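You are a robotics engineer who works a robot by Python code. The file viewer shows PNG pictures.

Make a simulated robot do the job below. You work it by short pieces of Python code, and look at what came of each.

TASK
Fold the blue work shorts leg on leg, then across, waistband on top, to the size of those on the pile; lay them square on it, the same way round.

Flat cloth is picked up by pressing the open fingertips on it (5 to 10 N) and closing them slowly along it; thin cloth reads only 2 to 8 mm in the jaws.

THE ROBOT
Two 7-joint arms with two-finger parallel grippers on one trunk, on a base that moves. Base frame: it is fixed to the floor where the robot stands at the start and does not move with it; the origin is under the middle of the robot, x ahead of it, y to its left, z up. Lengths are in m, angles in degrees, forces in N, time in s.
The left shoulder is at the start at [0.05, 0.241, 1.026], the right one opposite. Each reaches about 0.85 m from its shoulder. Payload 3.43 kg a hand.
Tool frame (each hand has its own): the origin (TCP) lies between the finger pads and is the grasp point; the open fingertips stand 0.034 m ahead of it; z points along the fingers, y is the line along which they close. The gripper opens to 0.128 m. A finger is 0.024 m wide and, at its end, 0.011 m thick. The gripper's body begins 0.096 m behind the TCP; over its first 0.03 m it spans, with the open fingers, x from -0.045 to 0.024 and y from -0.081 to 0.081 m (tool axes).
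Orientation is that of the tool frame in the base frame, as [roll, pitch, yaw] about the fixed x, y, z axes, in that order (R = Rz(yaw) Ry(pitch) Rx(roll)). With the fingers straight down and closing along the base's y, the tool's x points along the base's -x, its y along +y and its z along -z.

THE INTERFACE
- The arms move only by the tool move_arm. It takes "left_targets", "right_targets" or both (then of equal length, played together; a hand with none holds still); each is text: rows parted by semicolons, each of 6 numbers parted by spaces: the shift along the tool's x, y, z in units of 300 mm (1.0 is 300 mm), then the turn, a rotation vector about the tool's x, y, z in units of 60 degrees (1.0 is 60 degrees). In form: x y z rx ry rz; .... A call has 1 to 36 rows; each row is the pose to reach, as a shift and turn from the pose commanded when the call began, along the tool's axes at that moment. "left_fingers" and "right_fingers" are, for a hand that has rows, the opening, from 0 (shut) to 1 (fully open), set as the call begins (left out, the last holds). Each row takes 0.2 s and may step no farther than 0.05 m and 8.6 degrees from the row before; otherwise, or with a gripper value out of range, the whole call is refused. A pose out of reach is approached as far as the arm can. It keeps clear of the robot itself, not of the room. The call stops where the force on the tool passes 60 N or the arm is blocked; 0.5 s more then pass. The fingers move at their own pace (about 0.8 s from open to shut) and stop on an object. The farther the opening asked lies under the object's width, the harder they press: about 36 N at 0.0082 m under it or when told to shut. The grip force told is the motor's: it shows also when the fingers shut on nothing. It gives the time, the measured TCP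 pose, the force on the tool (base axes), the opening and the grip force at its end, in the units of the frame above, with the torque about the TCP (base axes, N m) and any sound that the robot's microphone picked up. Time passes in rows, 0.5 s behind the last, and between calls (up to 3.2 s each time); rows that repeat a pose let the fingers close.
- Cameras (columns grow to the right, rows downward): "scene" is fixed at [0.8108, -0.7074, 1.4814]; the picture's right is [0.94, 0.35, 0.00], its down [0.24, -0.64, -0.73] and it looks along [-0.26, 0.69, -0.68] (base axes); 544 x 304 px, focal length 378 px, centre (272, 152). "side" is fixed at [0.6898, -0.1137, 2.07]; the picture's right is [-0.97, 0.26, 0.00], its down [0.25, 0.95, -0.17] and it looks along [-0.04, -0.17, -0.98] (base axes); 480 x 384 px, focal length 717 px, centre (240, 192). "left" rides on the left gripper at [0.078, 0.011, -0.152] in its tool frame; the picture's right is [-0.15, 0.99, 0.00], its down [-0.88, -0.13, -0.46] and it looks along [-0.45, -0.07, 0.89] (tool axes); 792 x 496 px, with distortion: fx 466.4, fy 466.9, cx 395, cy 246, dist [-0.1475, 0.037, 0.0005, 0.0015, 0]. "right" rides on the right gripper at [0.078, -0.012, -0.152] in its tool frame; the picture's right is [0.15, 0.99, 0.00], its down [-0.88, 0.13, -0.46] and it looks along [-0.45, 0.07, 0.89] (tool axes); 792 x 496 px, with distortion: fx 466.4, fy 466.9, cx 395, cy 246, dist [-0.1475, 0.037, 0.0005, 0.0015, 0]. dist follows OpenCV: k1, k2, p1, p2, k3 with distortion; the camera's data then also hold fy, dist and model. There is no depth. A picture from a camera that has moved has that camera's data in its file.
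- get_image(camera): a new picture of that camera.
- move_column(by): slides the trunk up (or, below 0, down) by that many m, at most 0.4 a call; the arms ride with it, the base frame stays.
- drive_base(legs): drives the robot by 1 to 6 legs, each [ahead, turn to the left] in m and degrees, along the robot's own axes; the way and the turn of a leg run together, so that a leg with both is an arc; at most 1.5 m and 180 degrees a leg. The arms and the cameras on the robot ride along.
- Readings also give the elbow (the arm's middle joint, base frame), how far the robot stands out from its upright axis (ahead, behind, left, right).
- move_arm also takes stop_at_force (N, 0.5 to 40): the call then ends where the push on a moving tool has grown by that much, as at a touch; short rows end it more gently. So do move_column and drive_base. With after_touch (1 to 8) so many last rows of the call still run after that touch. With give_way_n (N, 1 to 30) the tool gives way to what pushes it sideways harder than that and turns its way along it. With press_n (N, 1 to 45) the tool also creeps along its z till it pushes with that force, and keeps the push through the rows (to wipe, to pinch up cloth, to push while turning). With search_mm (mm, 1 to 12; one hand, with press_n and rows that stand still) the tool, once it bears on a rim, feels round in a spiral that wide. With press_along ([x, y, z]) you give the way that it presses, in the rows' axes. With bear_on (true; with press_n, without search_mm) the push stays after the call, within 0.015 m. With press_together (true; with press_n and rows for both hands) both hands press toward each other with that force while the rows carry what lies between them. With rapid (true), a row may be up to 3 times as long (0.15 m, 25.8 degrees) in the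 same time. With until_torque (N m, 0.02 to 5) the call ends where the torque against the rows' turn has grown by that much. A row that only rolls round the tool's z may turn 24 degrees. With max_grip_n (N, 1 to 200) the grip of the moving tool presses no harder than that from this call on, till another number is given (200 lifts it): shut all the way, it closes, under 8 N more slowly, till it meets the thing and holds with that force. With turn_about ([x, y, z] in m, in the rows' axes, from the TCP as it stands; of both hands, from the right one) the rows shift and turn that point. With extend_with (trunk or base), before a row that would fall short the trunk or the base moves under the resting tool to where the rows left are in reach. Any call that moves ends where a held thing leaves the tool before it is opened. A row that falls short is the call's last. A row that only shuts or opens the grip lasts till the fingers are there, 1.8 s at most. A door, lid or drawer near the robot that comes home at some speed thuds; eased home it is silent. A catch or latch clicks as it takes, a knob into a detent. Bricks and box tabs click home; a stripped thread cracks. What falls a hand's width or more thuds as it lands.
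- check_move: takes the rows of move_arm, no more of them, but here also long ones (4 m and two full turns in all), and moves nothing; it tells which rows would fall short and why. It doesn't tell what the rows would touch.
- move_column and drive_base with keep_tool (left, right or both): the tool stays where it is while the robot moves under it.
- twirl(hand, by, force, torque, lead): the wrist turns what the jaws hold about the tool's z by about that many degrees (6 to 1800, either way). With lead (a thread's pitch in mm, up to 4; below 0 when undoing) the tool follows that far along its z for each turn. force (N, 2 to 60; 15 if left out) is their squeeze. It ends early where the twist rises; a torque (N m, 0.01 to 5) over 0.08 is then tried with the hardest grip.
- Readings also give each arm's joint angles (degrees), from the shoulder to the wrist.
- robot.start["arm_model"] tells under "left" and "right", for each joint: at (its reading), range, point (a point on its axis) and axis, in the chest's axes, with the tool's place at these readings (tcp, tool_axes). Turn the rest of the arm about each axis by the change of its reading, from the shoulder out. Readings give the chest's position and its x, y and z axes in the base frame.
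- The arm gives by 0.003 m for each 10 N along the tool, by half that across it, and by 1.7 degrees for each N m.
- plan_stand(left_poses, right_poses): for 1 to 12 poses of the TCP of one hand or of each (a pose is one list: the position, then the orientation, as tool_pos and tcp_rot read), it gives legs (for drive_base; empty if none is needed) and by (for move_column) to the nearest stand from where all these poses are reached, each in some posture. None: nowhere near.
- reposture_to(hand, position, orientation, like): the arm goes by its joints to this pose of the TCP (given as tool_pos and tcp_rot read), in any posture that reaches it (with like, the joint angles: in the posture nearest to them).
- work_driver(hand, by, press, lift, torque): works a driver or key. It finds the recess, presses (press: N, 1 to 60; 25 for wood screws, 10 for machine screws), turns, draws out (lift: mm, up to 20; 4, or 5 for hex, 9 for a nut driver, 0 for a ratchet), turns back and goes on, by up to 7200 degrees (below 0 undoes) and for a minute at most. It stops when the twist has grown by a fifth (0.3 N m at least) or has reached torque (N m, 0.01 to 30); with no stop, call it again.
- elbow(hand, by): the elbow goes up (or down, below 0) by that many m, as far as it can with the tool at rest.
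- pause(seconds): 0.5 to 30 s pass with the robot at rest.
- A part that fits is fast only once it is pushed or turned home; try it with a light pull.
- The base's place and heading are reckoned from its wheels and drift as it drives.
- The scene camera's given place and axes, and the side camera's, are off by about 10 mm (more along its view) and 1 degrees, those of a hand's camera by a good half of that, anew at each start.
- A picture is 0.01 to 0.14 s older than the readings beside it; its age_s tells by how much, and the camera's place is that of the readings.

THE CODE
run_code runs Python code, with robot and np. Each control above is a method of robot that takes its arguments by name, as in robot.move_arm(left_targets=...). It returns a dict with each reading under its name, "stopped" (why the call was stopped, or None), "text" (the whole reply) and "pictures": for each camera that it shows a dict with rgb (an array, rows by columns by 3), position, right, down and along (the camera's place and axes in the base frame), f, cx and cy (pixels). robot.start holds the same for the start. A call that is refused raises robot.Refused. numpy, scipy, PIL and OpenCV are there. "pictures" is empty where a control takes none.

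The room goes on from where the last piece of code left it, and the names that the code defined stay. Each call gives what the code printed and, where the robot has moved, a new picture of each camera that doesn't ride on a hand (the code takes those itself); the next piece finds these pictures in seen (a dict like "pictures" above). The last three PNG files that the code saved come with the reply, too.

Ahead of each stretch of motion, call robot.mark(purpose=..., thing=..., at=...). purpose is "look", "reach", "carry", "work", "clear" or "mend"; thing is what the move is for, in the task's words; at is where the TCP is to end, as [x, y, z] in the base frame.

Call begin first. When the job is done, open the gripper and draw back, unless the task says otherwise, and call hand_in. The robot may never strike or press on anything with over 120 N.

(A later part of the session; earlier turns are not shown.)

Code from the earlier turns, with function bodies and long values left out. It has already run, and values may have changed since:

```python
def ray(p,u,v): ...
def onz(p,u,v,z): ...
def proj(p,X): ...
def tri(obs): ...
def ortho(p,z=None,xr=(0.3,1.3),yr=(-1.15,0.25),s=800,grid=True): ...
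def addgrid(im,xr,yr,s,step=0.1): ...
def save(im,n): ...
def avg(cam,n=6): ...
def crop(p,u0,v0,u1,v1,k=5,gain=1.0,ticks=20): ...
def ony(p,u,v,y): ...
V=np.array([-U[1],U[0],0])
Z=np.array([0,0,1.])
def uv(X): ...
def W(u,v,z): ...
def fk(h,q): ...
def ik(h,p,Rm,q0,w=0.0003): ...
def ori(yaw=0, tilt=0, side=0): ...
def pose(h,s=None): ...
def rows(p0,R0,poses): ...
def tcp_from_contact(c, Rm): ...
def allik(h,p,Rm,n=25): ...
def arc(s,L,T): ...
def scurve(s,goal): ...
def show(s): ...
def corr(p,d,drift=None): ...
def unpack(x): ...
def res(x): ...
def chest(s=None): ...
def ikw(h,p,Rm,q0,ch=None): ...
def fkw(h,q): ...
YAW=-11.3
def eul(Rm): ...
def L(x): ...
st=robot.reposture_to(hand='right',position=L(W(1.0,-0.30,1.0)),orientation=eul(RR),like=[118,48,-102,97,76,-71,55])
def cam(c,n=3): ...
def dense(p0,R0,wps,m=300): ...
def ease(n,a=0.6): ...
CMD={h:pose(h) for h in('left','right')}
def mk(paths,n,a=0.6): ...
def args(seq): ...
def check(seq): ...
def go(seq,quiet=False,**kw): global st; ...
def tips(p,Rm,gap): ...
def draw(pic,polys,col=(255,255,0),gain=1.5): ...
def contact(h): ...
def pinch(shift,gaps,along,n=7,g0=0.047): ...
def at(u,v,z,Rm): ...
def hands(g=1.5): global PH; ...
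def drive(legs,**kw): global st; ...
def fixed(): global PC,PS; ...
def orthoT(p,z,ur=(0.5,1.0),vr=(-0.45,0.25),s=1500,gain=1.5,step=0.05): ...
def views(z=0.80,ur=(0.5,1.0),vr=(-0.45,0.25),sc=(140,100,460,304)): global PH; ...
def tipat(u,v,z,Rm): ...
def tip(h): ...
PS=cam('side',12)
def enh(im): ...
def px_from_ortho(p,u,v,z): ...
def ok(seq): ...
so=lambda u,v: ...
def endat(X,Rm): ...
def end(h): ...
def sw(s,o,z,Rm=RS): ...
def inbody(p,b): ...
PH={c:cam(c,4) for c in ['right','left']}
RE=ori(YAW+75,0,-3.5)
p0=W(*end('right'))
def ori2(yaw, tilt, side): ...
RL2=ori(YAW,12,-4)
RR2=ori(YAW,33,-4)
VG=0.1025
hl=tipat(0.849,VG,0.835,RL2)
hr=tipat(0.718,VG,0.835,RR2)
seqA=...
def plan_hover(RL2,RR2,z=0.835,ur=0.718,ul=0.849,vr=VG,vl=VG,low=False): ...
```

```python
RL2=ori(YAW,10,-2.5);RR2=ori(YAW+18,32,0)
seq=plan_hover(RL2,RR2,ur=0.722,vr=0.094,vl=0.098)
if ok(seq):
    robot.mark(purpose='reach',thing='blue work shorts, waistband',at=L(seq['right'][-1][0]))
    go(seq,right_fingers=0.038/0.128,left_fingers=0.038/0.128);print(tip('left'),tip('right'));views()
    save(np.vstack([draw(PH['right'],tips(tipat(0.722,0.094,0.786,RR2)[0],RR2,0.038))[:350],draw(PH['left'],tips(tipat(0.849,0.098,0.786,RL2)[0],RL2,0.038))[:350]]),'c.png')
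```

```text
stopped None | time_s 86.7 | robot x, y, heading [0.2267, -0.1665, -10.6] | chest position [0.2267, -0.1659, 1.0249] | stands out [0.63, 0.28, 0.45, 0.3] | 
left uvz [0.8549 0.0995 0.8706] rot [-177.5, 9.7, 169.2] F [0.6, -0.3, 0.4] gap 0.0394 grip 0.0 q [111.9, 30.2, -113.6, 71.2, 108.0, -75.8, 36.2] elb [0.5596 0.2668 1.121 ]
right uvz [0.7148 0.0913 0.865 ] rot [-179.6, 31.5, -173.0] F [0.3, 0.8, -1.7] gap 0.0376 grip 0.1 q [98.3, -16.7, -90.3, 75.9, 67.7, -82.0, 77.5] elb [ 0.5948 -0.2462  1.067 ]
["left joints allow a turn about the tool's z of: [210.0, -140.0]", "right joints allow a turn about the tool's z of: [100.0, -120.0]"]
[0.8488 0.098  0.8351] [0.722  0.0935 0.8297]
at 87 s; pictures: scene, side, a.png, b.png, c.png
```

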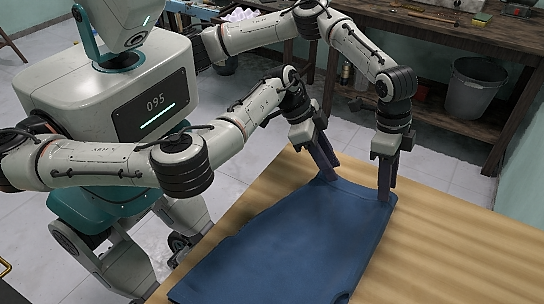

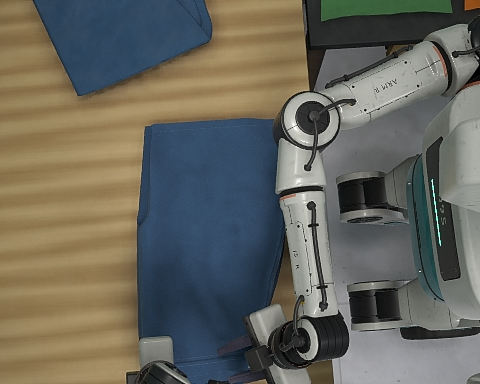

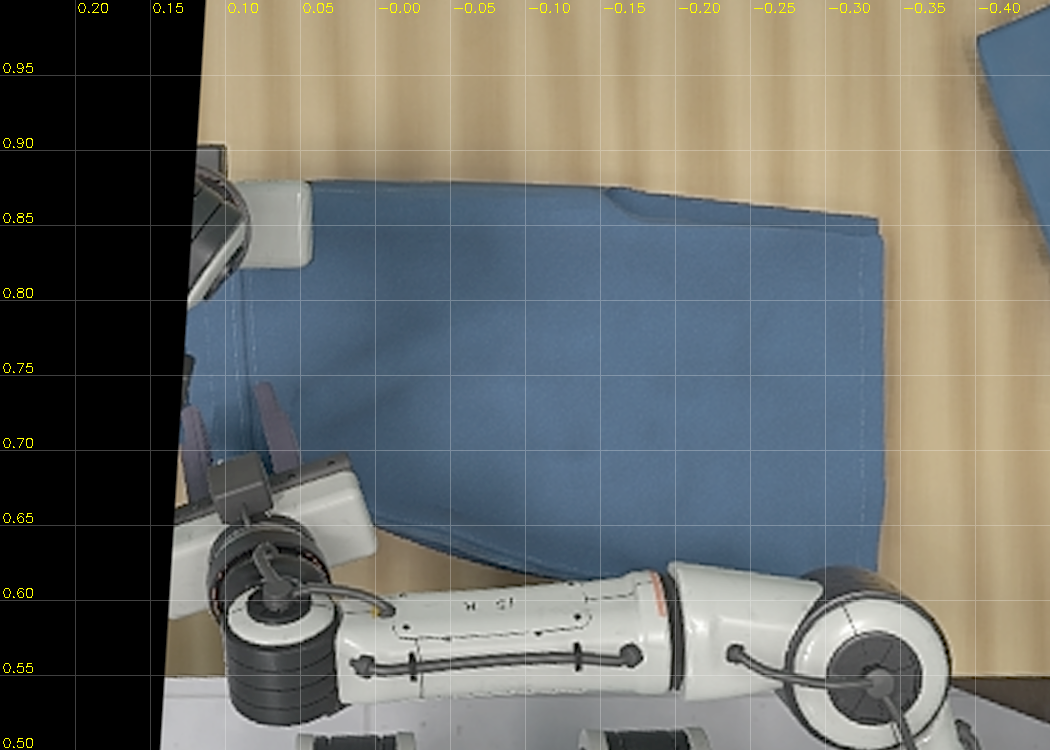

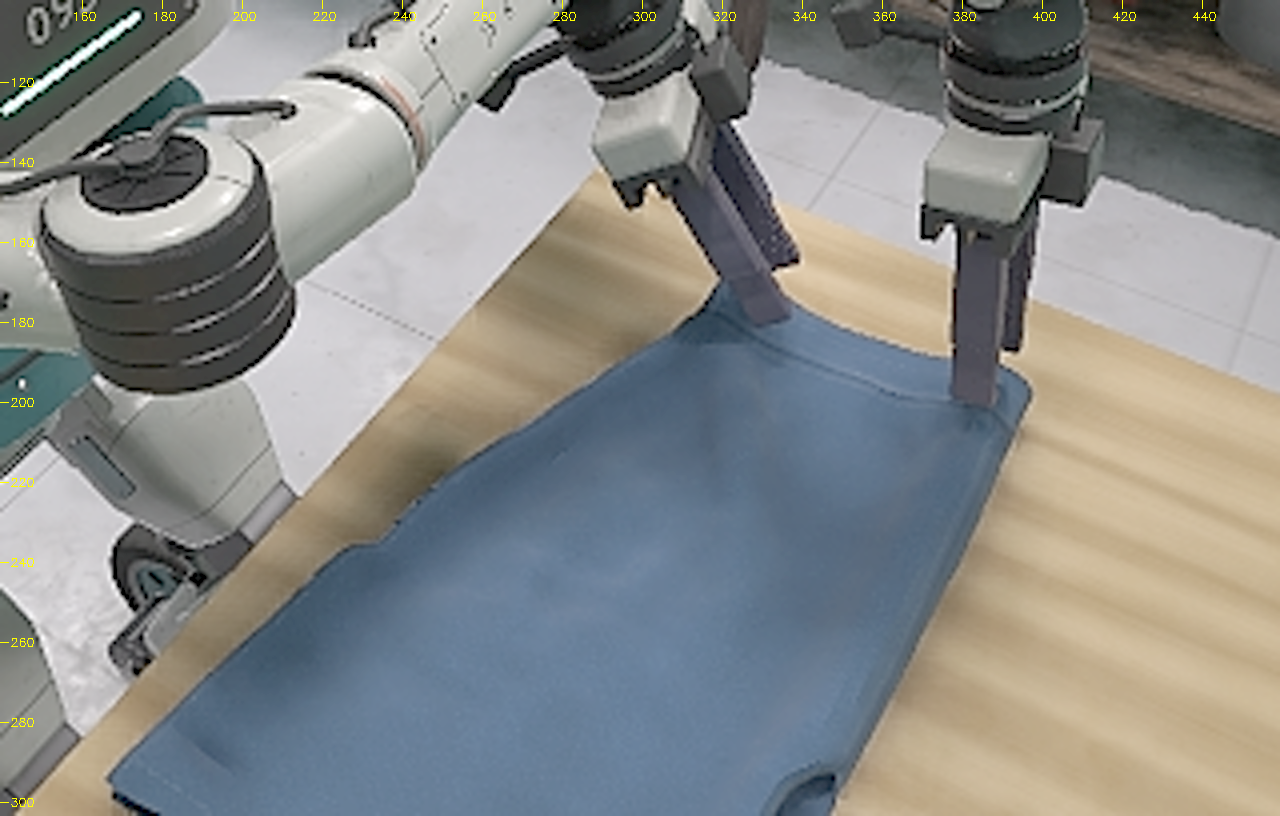

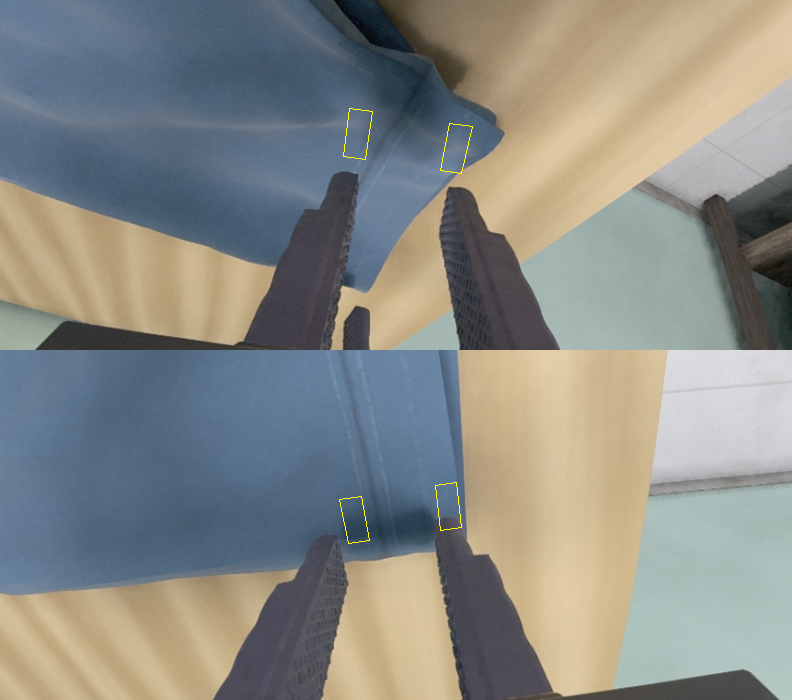

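```python
al=[0.358,0,0.934]
a=tipat(0.854,0.096,0.797,RL2);b=tipat(0.720,0.094,0.797,RR2)
mid={h:((CMD[h][0]+x[0])/2,x[1]) for h,x in (('left',a),('right',b))}
seq={'left':[mid['left']]+[a]*6,'right':[mid['right']]+[b]*6}
robot.mark(purpose='reach',thing='blue work shorts, waistband',at=L(b[0]-0.012*Z))
go(seq,press_n=8,press_along=al);print(tip('left'),tip('right'))
if not st['stopped'] and tip('left')[2]<0.792 and tip('right')[2]<0.792:
    robot.mark(purpose='work',thing='blue work shorts, waistband',at=L(pose('right')[0]-0.016*V))
    pinch({'left':-V,'right':-RR2[:,1]},(0.026,0.015,0),al,n=8,g0=0.038)
    show(st)
views()
```

```text
stopped None | time_s 88.3 | robot x, y, heading [0.2268, -0.1665, -10.6] | chest position [0.2258, -0.166, 1.025] | stands out [0.63, 0.28, 0.46, 0.3] | 
left uvz [0.8573 0.0967 0.821 ] rot [-177.4, 10.2, 169.2] F [0.3, 0.6, 6.1] gap 0.0374 grip 0.0 q [106.8, 30.5, -114.1, 72.4, 104.4, -70.6, 37.9] elb [0.5664 0.2682 1.097 ]
right uvz [0.7137 0.0915 0.8198] rot [180.0, 31.9, -173.1] F [-1.8, 0.6, 6.5] gap 0.0376 grip 0.0 q [93.5, -16.6, -94.3, 77.0, 63.0, -78.9, 80.3] elb [ 0.5979 -0.2466  1.041 ]
["left joints allow a turn about the tool's z of: [210.0, -140.0]", "right joints allow a turn about the tool's z of: [100.0, -70.0]"]
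[0.8515 0.0951 0.7854] [0.7211 0.094  0.7846]
0.026 None [('left', array([0.8505, 0.0899, 0.7849]), 0.0256, 2.0, [2.1, 5.0, 6.0]), ('right', array([0.7226, 0.0904, 0.7845]), 0.0258, 2.1, [-1.9, 3.8, 8.1])]
0.015 stopped in row 2 (right hand): the held thing left the tool; the commanded pose is now the measured one [('left', array([0.8511, 0.0852, 0.7859]), 0.014, 1.9, [0.2, 1.6, 0.3]), ('right', array([0.725 , 0.0854, 0.7856]), 0.0146, 2.6, [-2.5, 1.3, 2.3])]
0 None [('left', array([0.851 , 0.0813, 0.7849]), 0.005, 4.3, [1.5, 4.6, 8.4]), ('right', array([0.7267, 0.0815, 0.7851]), 0.0078, 28.9, [-0.2, 2.5, 7.6])]
stopped None | time_s 92.1 | robot x, y, heading [0.2267, -0.1665, -10.6] | chest position [0.2254, -0.1658, 1.025] | stands out [0.63, 0.28, 0.45, 0.3] | 
left uvz [0.8566 0.0826 0.8205] rot [-178.0, 10.5, 169.2] F [1.5, 4.6, 8.4] gap 0.005 grip 4.3 q [106.5, 28.8, -113.5, 72.6, 103.4, -70.8, 40.0] elb [0.5709 0.2609 1.097 ]
right uvz [0.719  0.0785 0.8202] rot [179.1, 32.8, -173.6] F [-0.2, 2.5, 7.6] gap 0.0078 grip 28.9 q [93.1, -13.4, -94.3, 80.7, 61.6, -78.3, 81.3] elb [ 0.6034 -0.2639  1.04  ]
["left joints allow a turn about the tool's z of: [210.0, -140.0]", "right joints allow a turn about the tool's z of: [100.0, -190.0]"]
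at 92 s; pictures: scene, side, a.png, b.png, c.png
```

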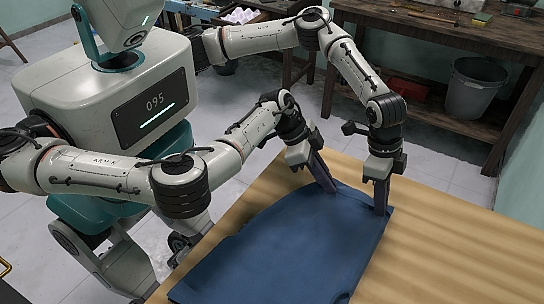

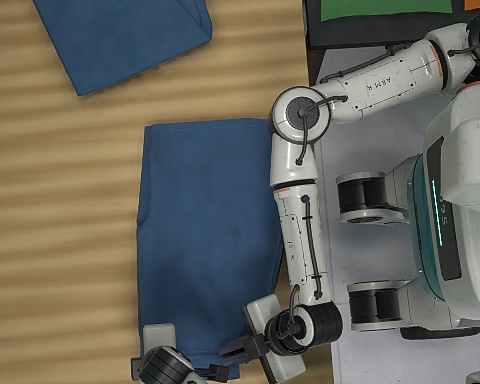

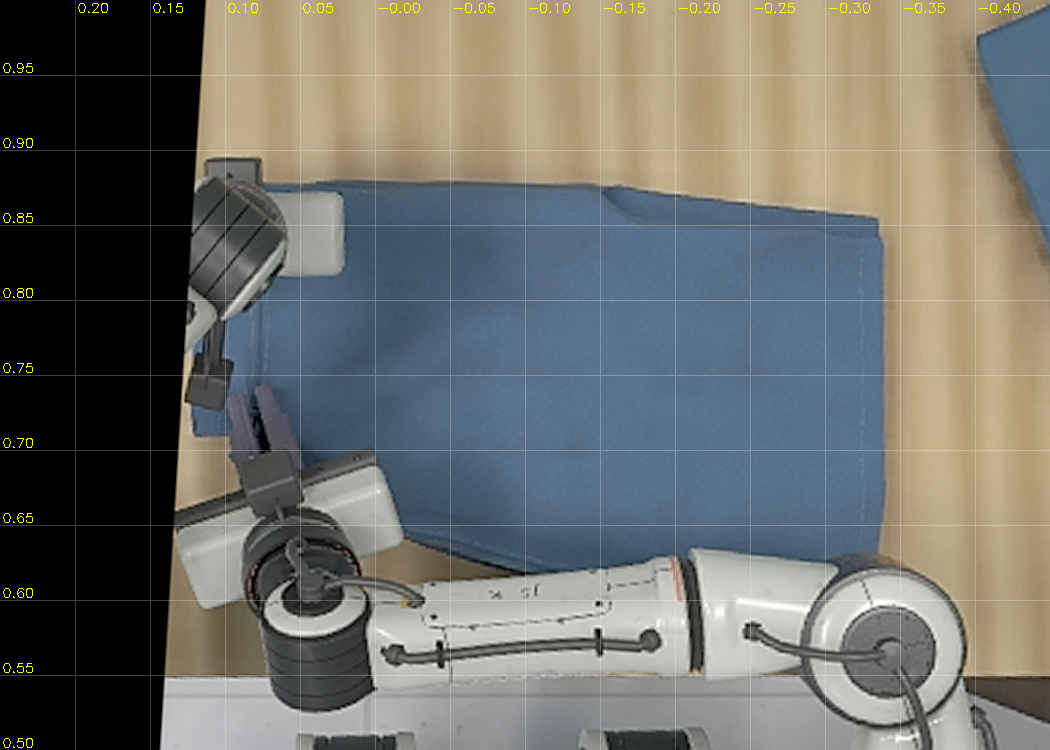

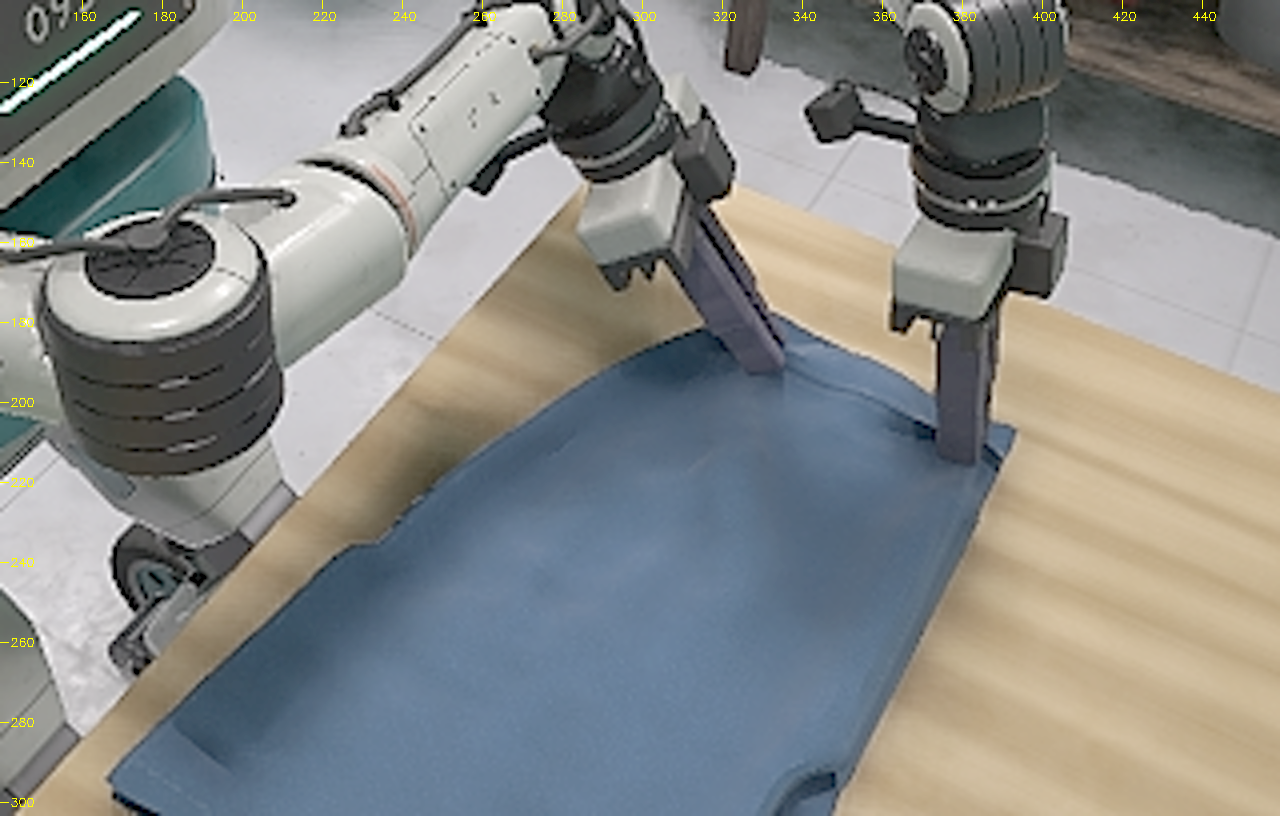

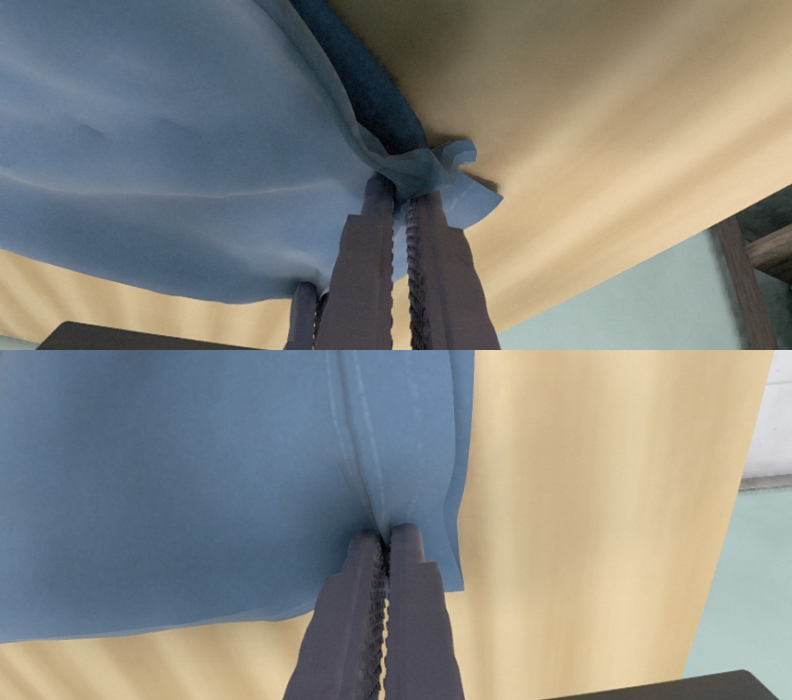

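```python
VF=-0.135
def pinchpt(h):
    p,Rm=pose(h);return uv(p+Rm@np.array([0.012,0,0.034]))
tl0,tr0=tip('left'),tip('right');print(tl0,tr0)
seq={'left':[],'right':[]}
for s in ease(8,0.7):
    th=np.radians(36)*s
    dv=-0.216*(1-np.cos(th))-0.006*s;dz=0.19*np.sin(th)
    seq['left'].append(tipat(tl0[0]+0.002*s,tl0[1]+dv,tl0[2]+dz,ori(YAW,10.5,-2)))
    seq['right'].append(tipat(tr0[0]-0.002*s,tr0[1]+dv,tr0[2]+dz,ori(YAW+18,32.5,0)))
if ok(seq):
    robot.mark(purpose='work',thing='blue work shorts, fold across',at=L(seq['right'][-1][0]))
    go(seq);print(tip('left'),tip('right'));views()
```

```text
[0.851  0.0813 0.7849] [0.7267 0.0815 0.7851]
stopped None | time_s 94.2 | robot x, y, heading [0.2267, -0.1665, -10.6] | chest position [0.2268, -0.1658, 1.0251] | stands out [0.63, 0.28, 0.4, 0.3] | 
left uvz [0.8595 0.035  0.9268] rot [-177.7, 9.8, 169.2] F [0.8, 2.1, -3.8] gap 0.0028 grip 35.8 q [113.8, 20.4, -107.9, 63.2, 109.4, -83.2, 39.3] elb [0.5745 0.2178 1.139 ]
right uvz [0.7194 0.0317 0.9279] rot [-179.7, 32.1, -173.4] F [1.5, 1.9, -2.4] gap 0.0068 grip 25.5 q [102.8, -5.6, -83.7, 87.3, 71.2, -88.1, 76.1] elb [ 0.6065 -0.305   1.095 ]
["left joints allow a turn about the tool's z of: [210.0, -140.0]", "right joints allow a turn about the tool's z of: [110.0, -250.0]"]
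[0.8535 0.0336 0.8913] [0.727  0.0339 0.8927]
at 94 s; pictures: scene, side, a.png, b.png, c.png
```

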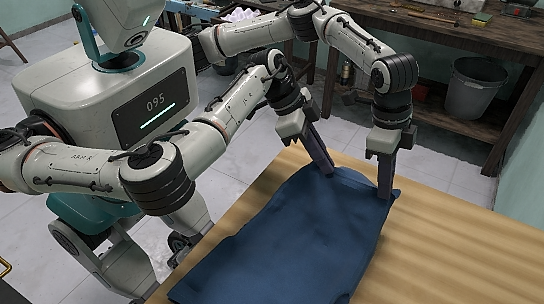

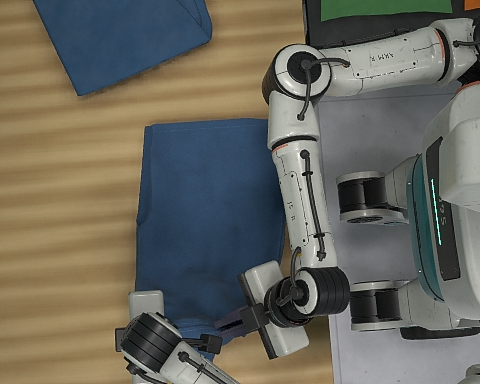

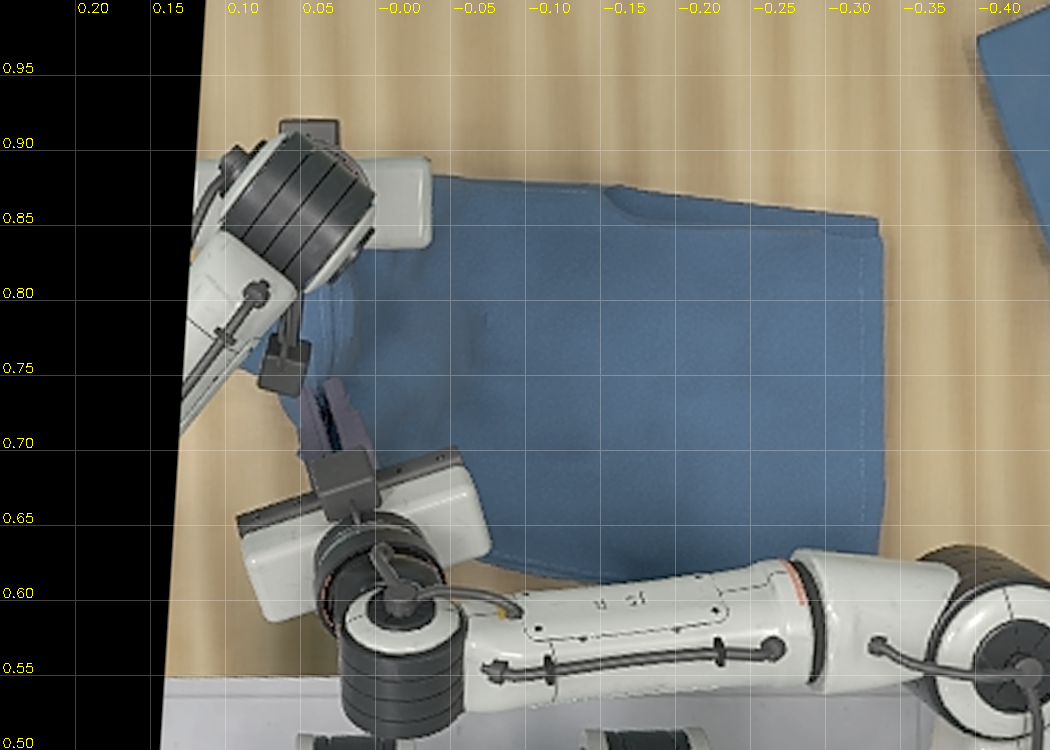

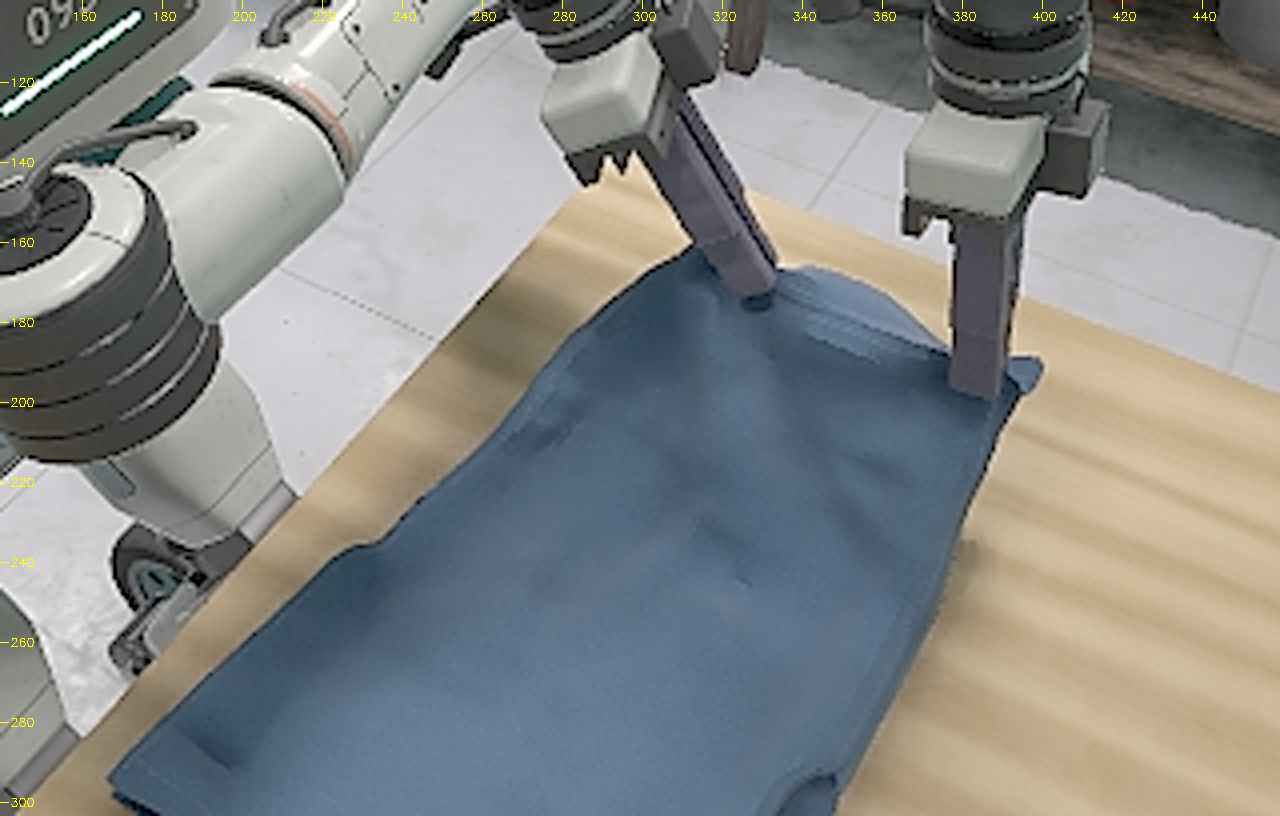

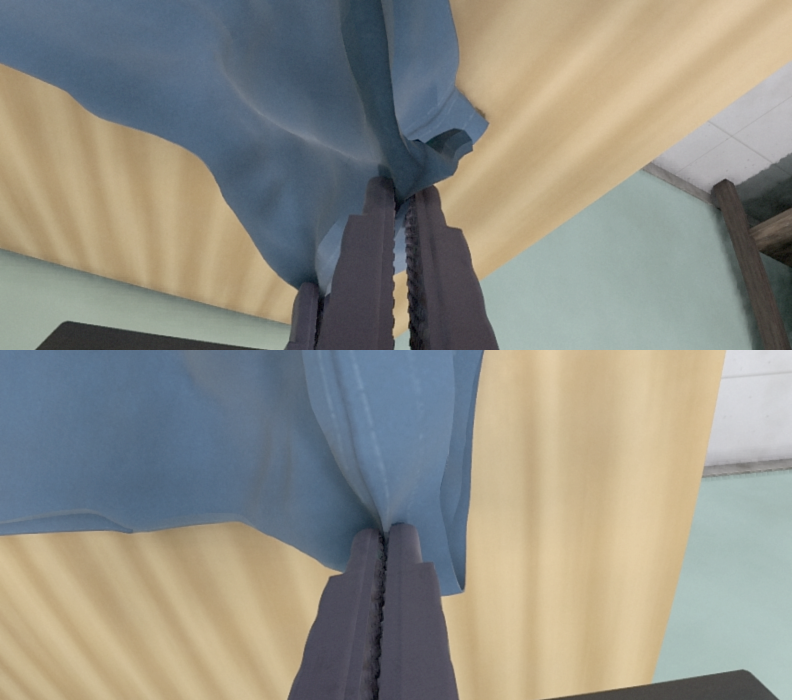

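```python
PH={c:cam(c,10) for c in ['right','left']}
save(crop(PH['right'],290,0,560,280,4,1.9),'a.png');save(crop(PH['left'],270,0,520,280,4,1.9),'b.png');save(crop(PS,120,270,300,384,6,1.8,10),'c.png')
X,e=tri([(PH['right'],488,122),(PS,*px_from_ortho(PS,0.755,0.09,0.80))]);print(uv(X),e)
```

```text
[0.7529 0.0932 0.7994] [array([-6. ,  0.2]), array([1.3, 1.8])]
at 94 s; pictures: a.png, b.png, c.png
```

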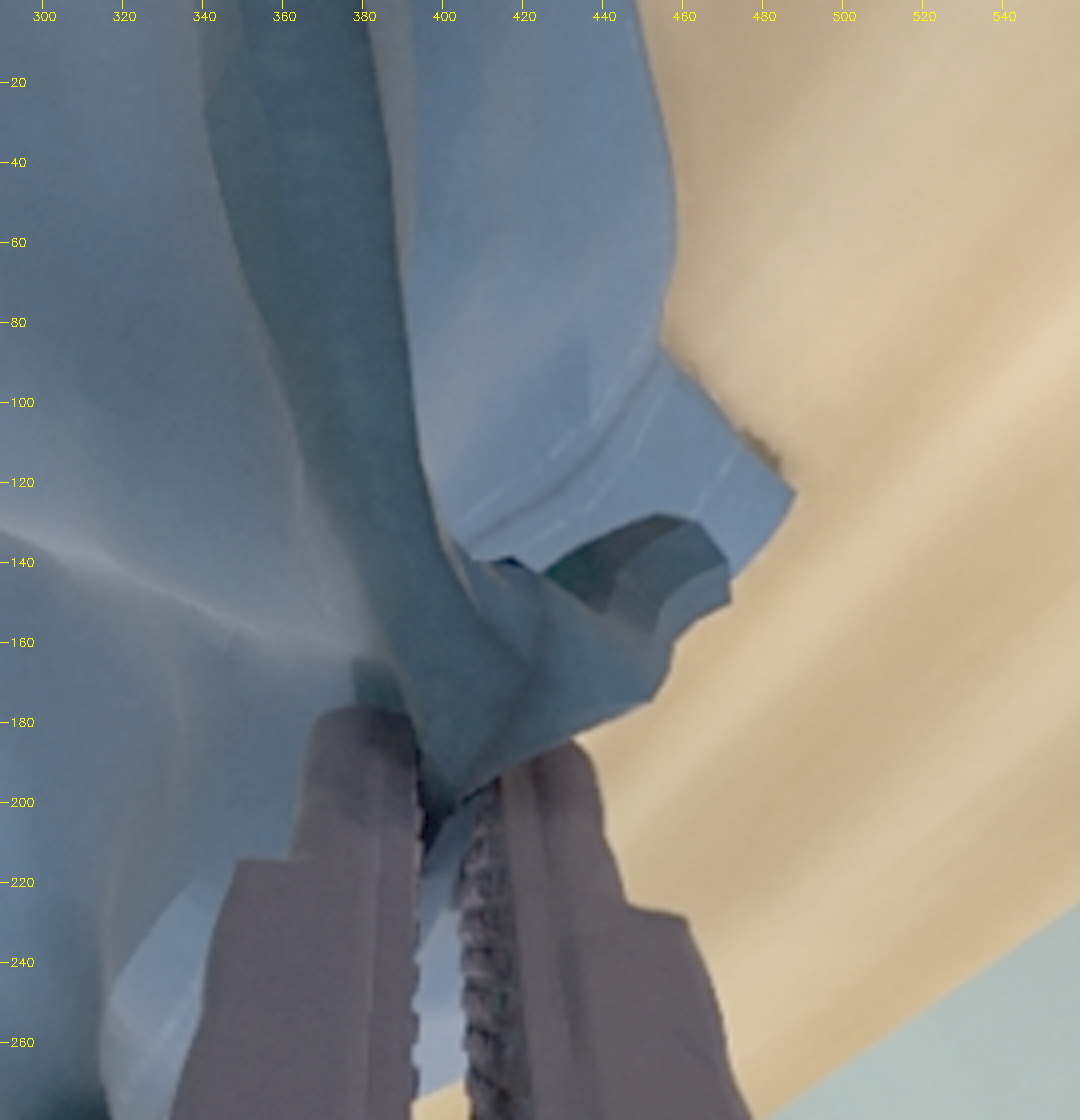

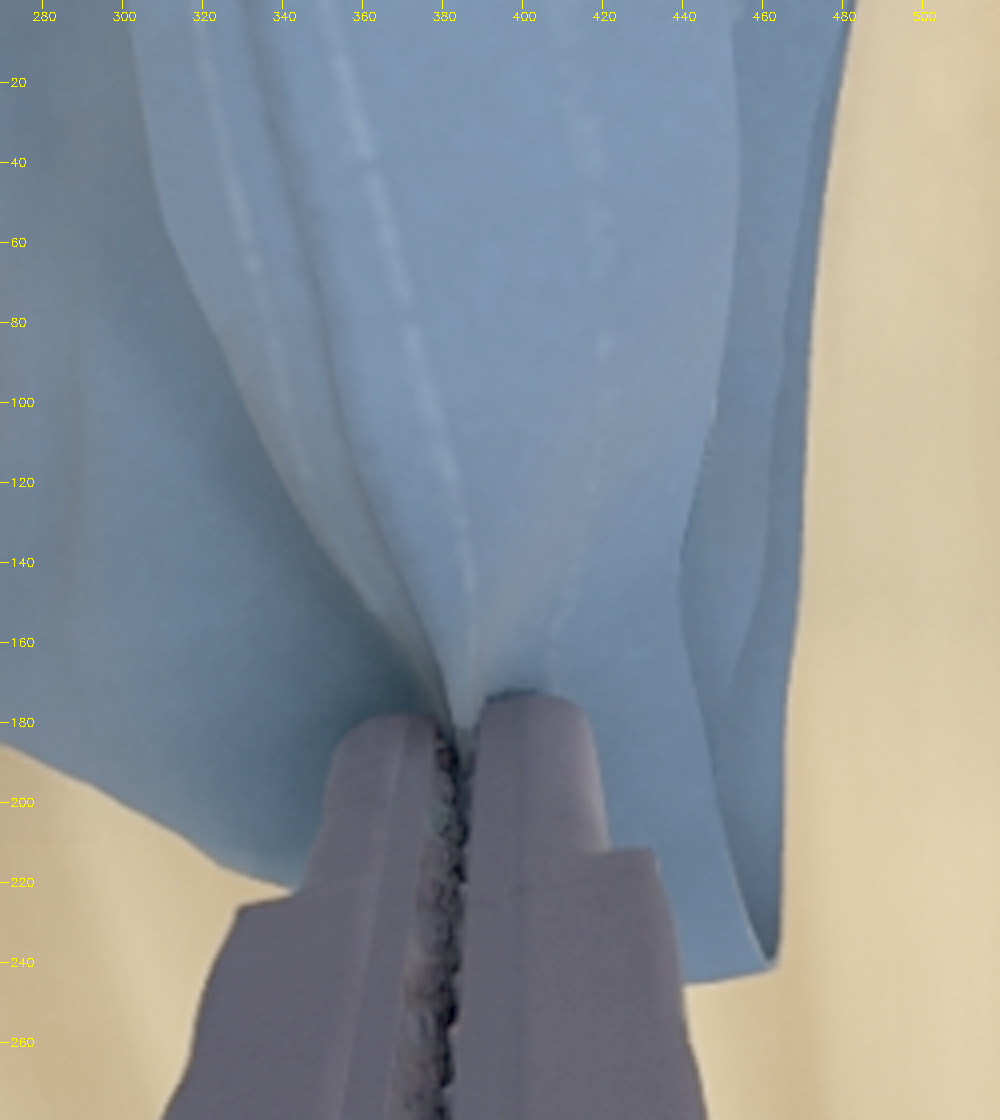

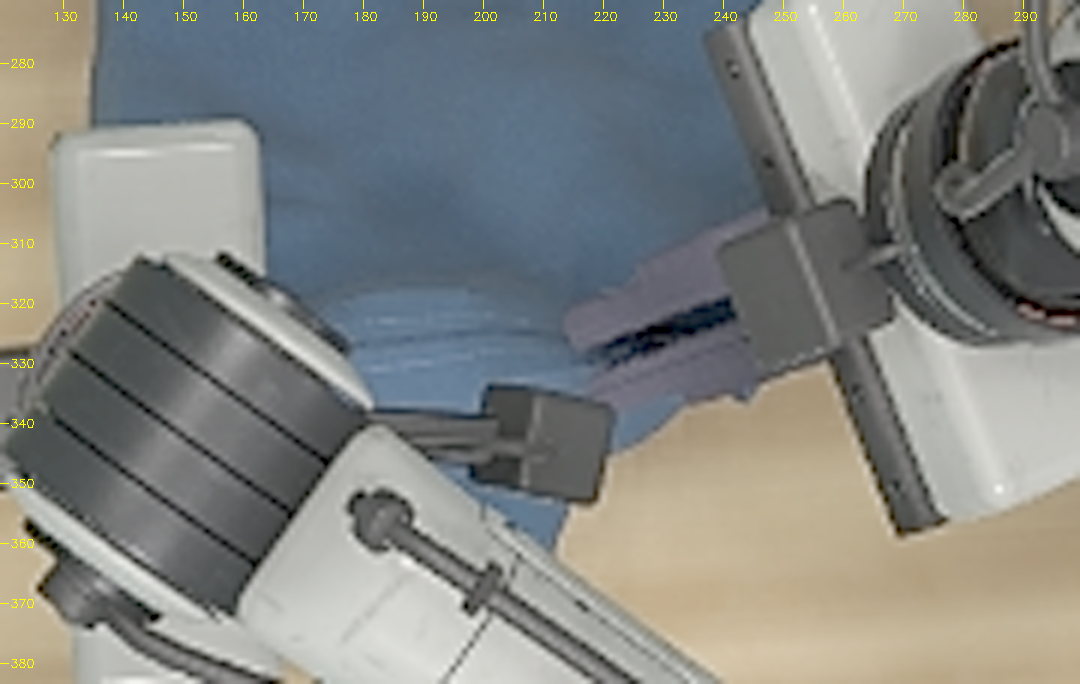

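```python
seq={'left':[],'right':[]}
for s in list(1-ease(7,0.7)):
    th=np.radians(36)*s
    dv=-0.216*(1-np.cos(th))-0.006*s+0.003*(1-s);dz=0.19*np.sin(th)+0.004*(1-s)
    seq['left'].append(tipat(tl0[0]+0.002*s,tl0[1]+dv,tl0[2]+dz,ori(YAW,10.5,-2)))
    seq['right'].append(tipat(tr0[0]-0.002*s,tr0[1]+dv,tr0[2]+dz,ori(YAW+18,32.5,0)))
if ok(seq):
    robot.mark(purpose='mend',thing='blue work shorts, waistband',at=L(seq['right'][-1][0]))
    go(seq,quiet=True);print(st['stopped'])
    RRo=ori(YAW+18,32.5,0);t=tip('right');c=uv(RRo[:,1])
    seq={'right':[tipat(*(t+c*k+[0,0,dz]),RRo) for k,dz in ((0.002,0),(0.008,0),(0.014,0.001),(0.014,0.015),(0.012,0.04),(0.01,0.055))]}
    if ok(seq):
        go(seq,right_fingers=0.048/0.128);print(tip('left'),tip('right'))
    views()
```

```text
None
stopped None | time_s 98.3 | robot x, y, heading [0.2267, -0.1665, -10.6] | chest position [0.2264, -0.166, 1.0243] | stands out [0.63, 0.28, 0.45, 0.3] | 
left uvz [0.8568 0.0841 0.8215] rot [-177.6, 10.1, 169.2] F [-0.5, -1.0, 5.2] gap 0.0028 grip 35.9 q [106.3, 29.2, -112.9, 72.4, 103.6, -71.4, 39.5] elb [0.5705 0.2629 1.095 ]
right uvz [0.718  0.0901 0.8716] rot [-179.5, 31.8, -173.2] F [-0.2, 2.3, -2.6] gap 0.0476 grip 0.0 q [97.6, -16.6, -88.5, 75.4, 66.3, -83.6, 76.5] elb [ 0.595  -0.2472  1.063 ]
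["right joints allow a turn about the tool's z of: [100.0, -130.0]"]
[0.851  0.0826 0.786 ] [0.7254 0.0922 0.8364]
at 98 s; pictures: scene, side, a.png, b.png, c.png
```

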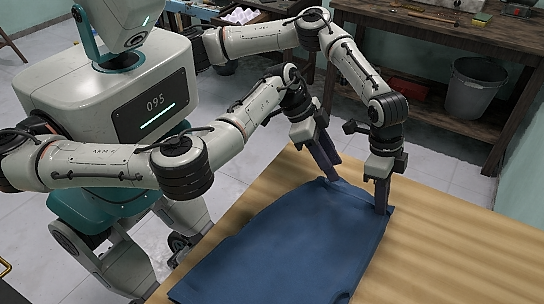

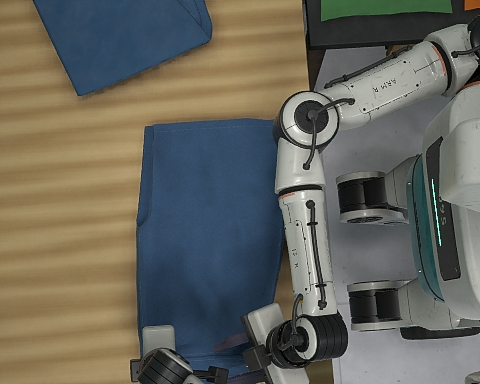

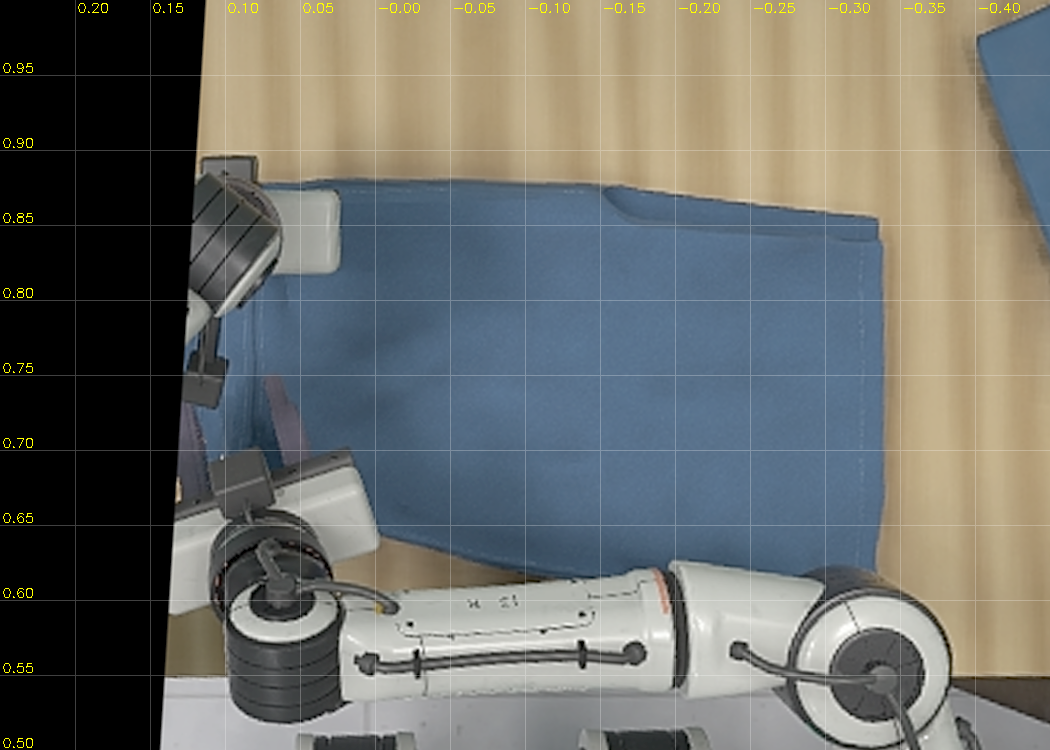

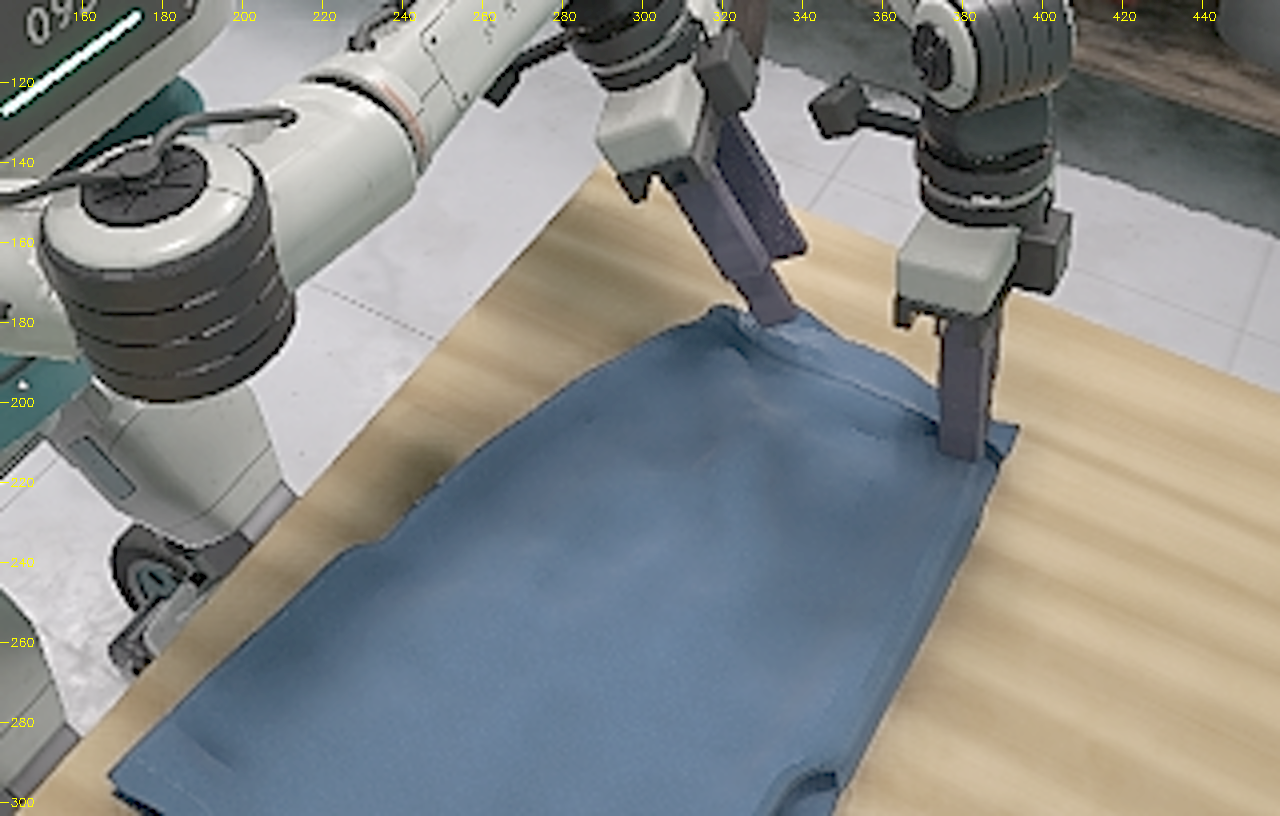

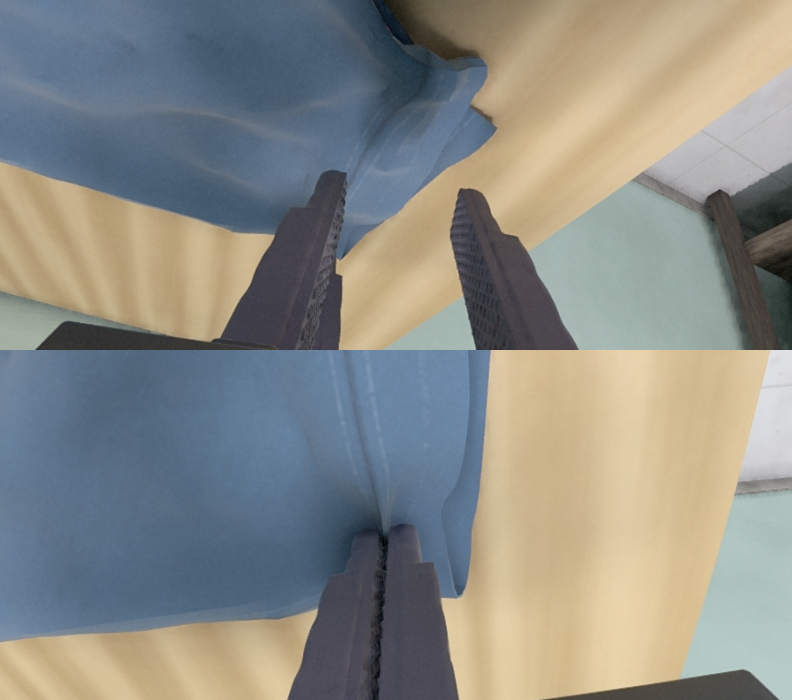

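```python
PH={c:cam(c,8) for c in ['right','left']}
for px in ((496,129),(470,106),(455,160),(420,190)):
    print(px,uv(onz(PH['right'],*px,0.783)),uv(onz(PH['right'],*px,0.79)))
for px in ((490,5),(482,100),(468,220)): print(px,uv(onz(PH['left'],*px,0.783)))
save(crop(PH['right'],320,0,560,260,4,1.9),'a.png')
for yr,tr,sd in ((18,32,-6),(25,33,-6),(30,34,-6),(35,34,-6)):
    Rm=ori(YAW+yr,tr,sd)
    seq=mk({'right':[tipat(0.725,0.112,0.81,Rm),tipat(0.725,0.112,0.783,Rm),tipat(0.732,0.095,0.783,ori(YAW+yr,tr,sd-4))]},8)
    print(yr,tr,sd,ok(seq))
```

```text
(496, 129) [0.7194 0.138  0.783 ] [0.7139 0.1339 0.79  ]
(470, 106) [0.713  0.1182 0.783 ] [0.7077 0.1149 0.79  ]
(455, 160) [0.7506 0.1321 0.783 ] [0.7439 0.1282 0.79  ]
(420, 190) [0.7849 0.1278 0.783 ] [0.7768 0.1241 0.79  ]
(490, 5) [0.7843 0.1254 0.783 ]
(482, 100) [0.8184 0.1207 0.783 ]
(468, 220) [0.8729 0.1121 0.783 ]
CHECK: right hand would fall short: row 2, 3, 4, 5, 6, 7, 8 (row 2: the arm would meet the robot's body; short by 0.014 m and 2.0 degrees; no clear posture reaches the last pose from here; it does with the tool turned by [13.0, 3.0, 8.0] degrees about the base axes; with extend_with the robot looks for a place from which the rows are in reach)
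18 32 -6 False
CHECK: right hand would fall short: row 2, 3, 4, 5, 6, 7, 8 (row 2: the arm would meet the robot's body; short by 0.01 m and 2.0 degrees; no clear posture reaches the last pose from here; it does with the tool turned by [12.0, 4.0, 8.0] degrees about the base axes; with extend_with the robot looks for a place from which the rows are in reach)
25 33 -6 False
CHECK: right hand would fall short: row 3, 4, 5, 6, 7 (row 3: the arm would meet the robot's body; short by 0.012 m and 4.0 degrees; no clear posture reaches the last pose from here; it does with the tool turned by [5.0, 14.0, 4.0] degrees about the base axes; with extend_with the robot looks for a place from which the rows are in reach)
30 34 -6 False
35 34 -6 True
at 98 s; pictures: scene, side, a.png
```

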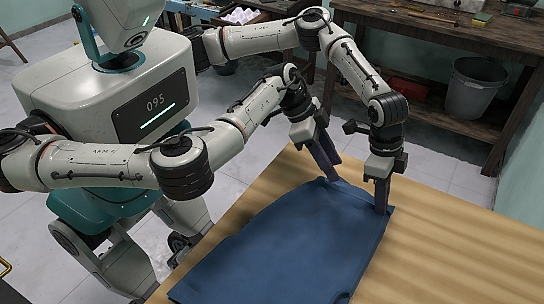

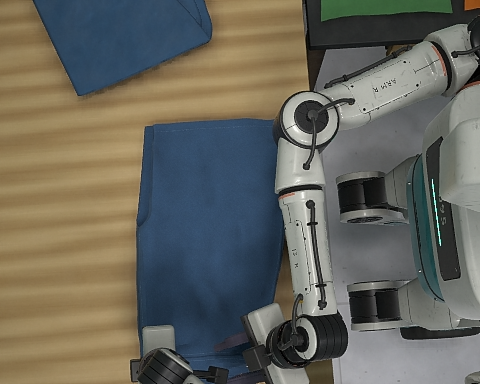

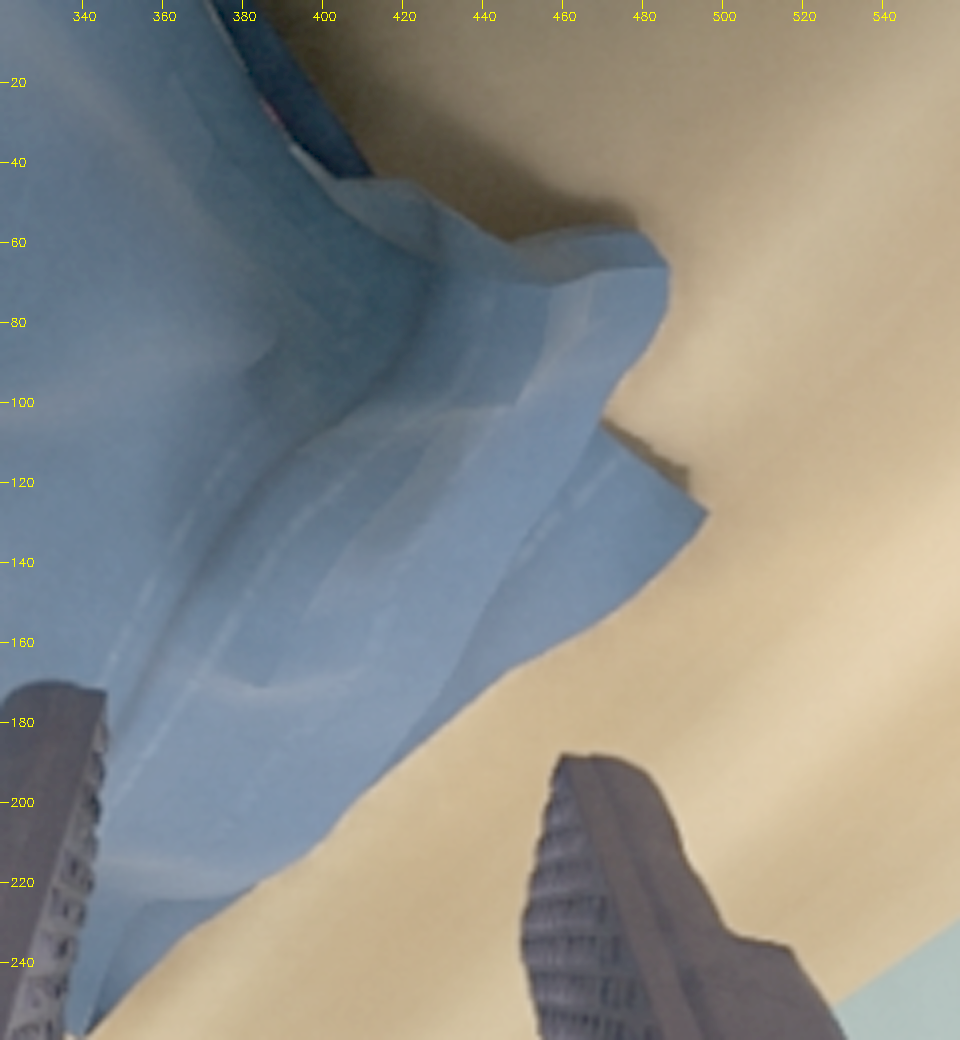

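```python
robot.mark(purpose='mend',thing='blue work shorts, waistband',at=L(pose('right')[0]))
drive([[0.0,14]],keep_tool='both');print(tip('left'),tip('right'))
RR3=ori(YAW,33,-4)
seq=mk({'right':[tipat(0.727,0.097,0.825,RR3)]},4)
seq['right']+= [tipat(0.727,0.097,0.785,RR3),tipat(0.727,0.077,0.785,ori(YAW,33,-9))]
print(ok(seq))
```

```text
stopped None | time_s 101.2 | robot x, y, heading [0.2243, -0.1647, 2.7] | chest position [0.2263, -0.1657, 1.0251] | stands out [0.66, 0.28, 0.31, 0.29] | 
left uvz [0.858  0.0822 0.8213] rot [-178.0, 9.9, 168.9] F [-1.2, 4.0, 3.7] gap 0.0028 grip 35.4 q [99.8, 3.7, -107.1, 46.4, 105.8, -75.4, 26.6] elb [0.5403 0.2048 1.072 ]
right uvz [0.7195 0.0868 0.871 ] rot [-179.8, 32.1, -173.7] F [-0.1, 1.9, -1.2] gap 0.0476 grip 0.0 q [98.3, 0.4, -90.4, 90.5, 66.3, -88.2, 87.5] elb [ 0.656  -0.2462  1.07  ]
[0.852  0.081  0.7858] [0.7271 0.0891 0.8358]
True
at 101 s; pictures: scene, side
```

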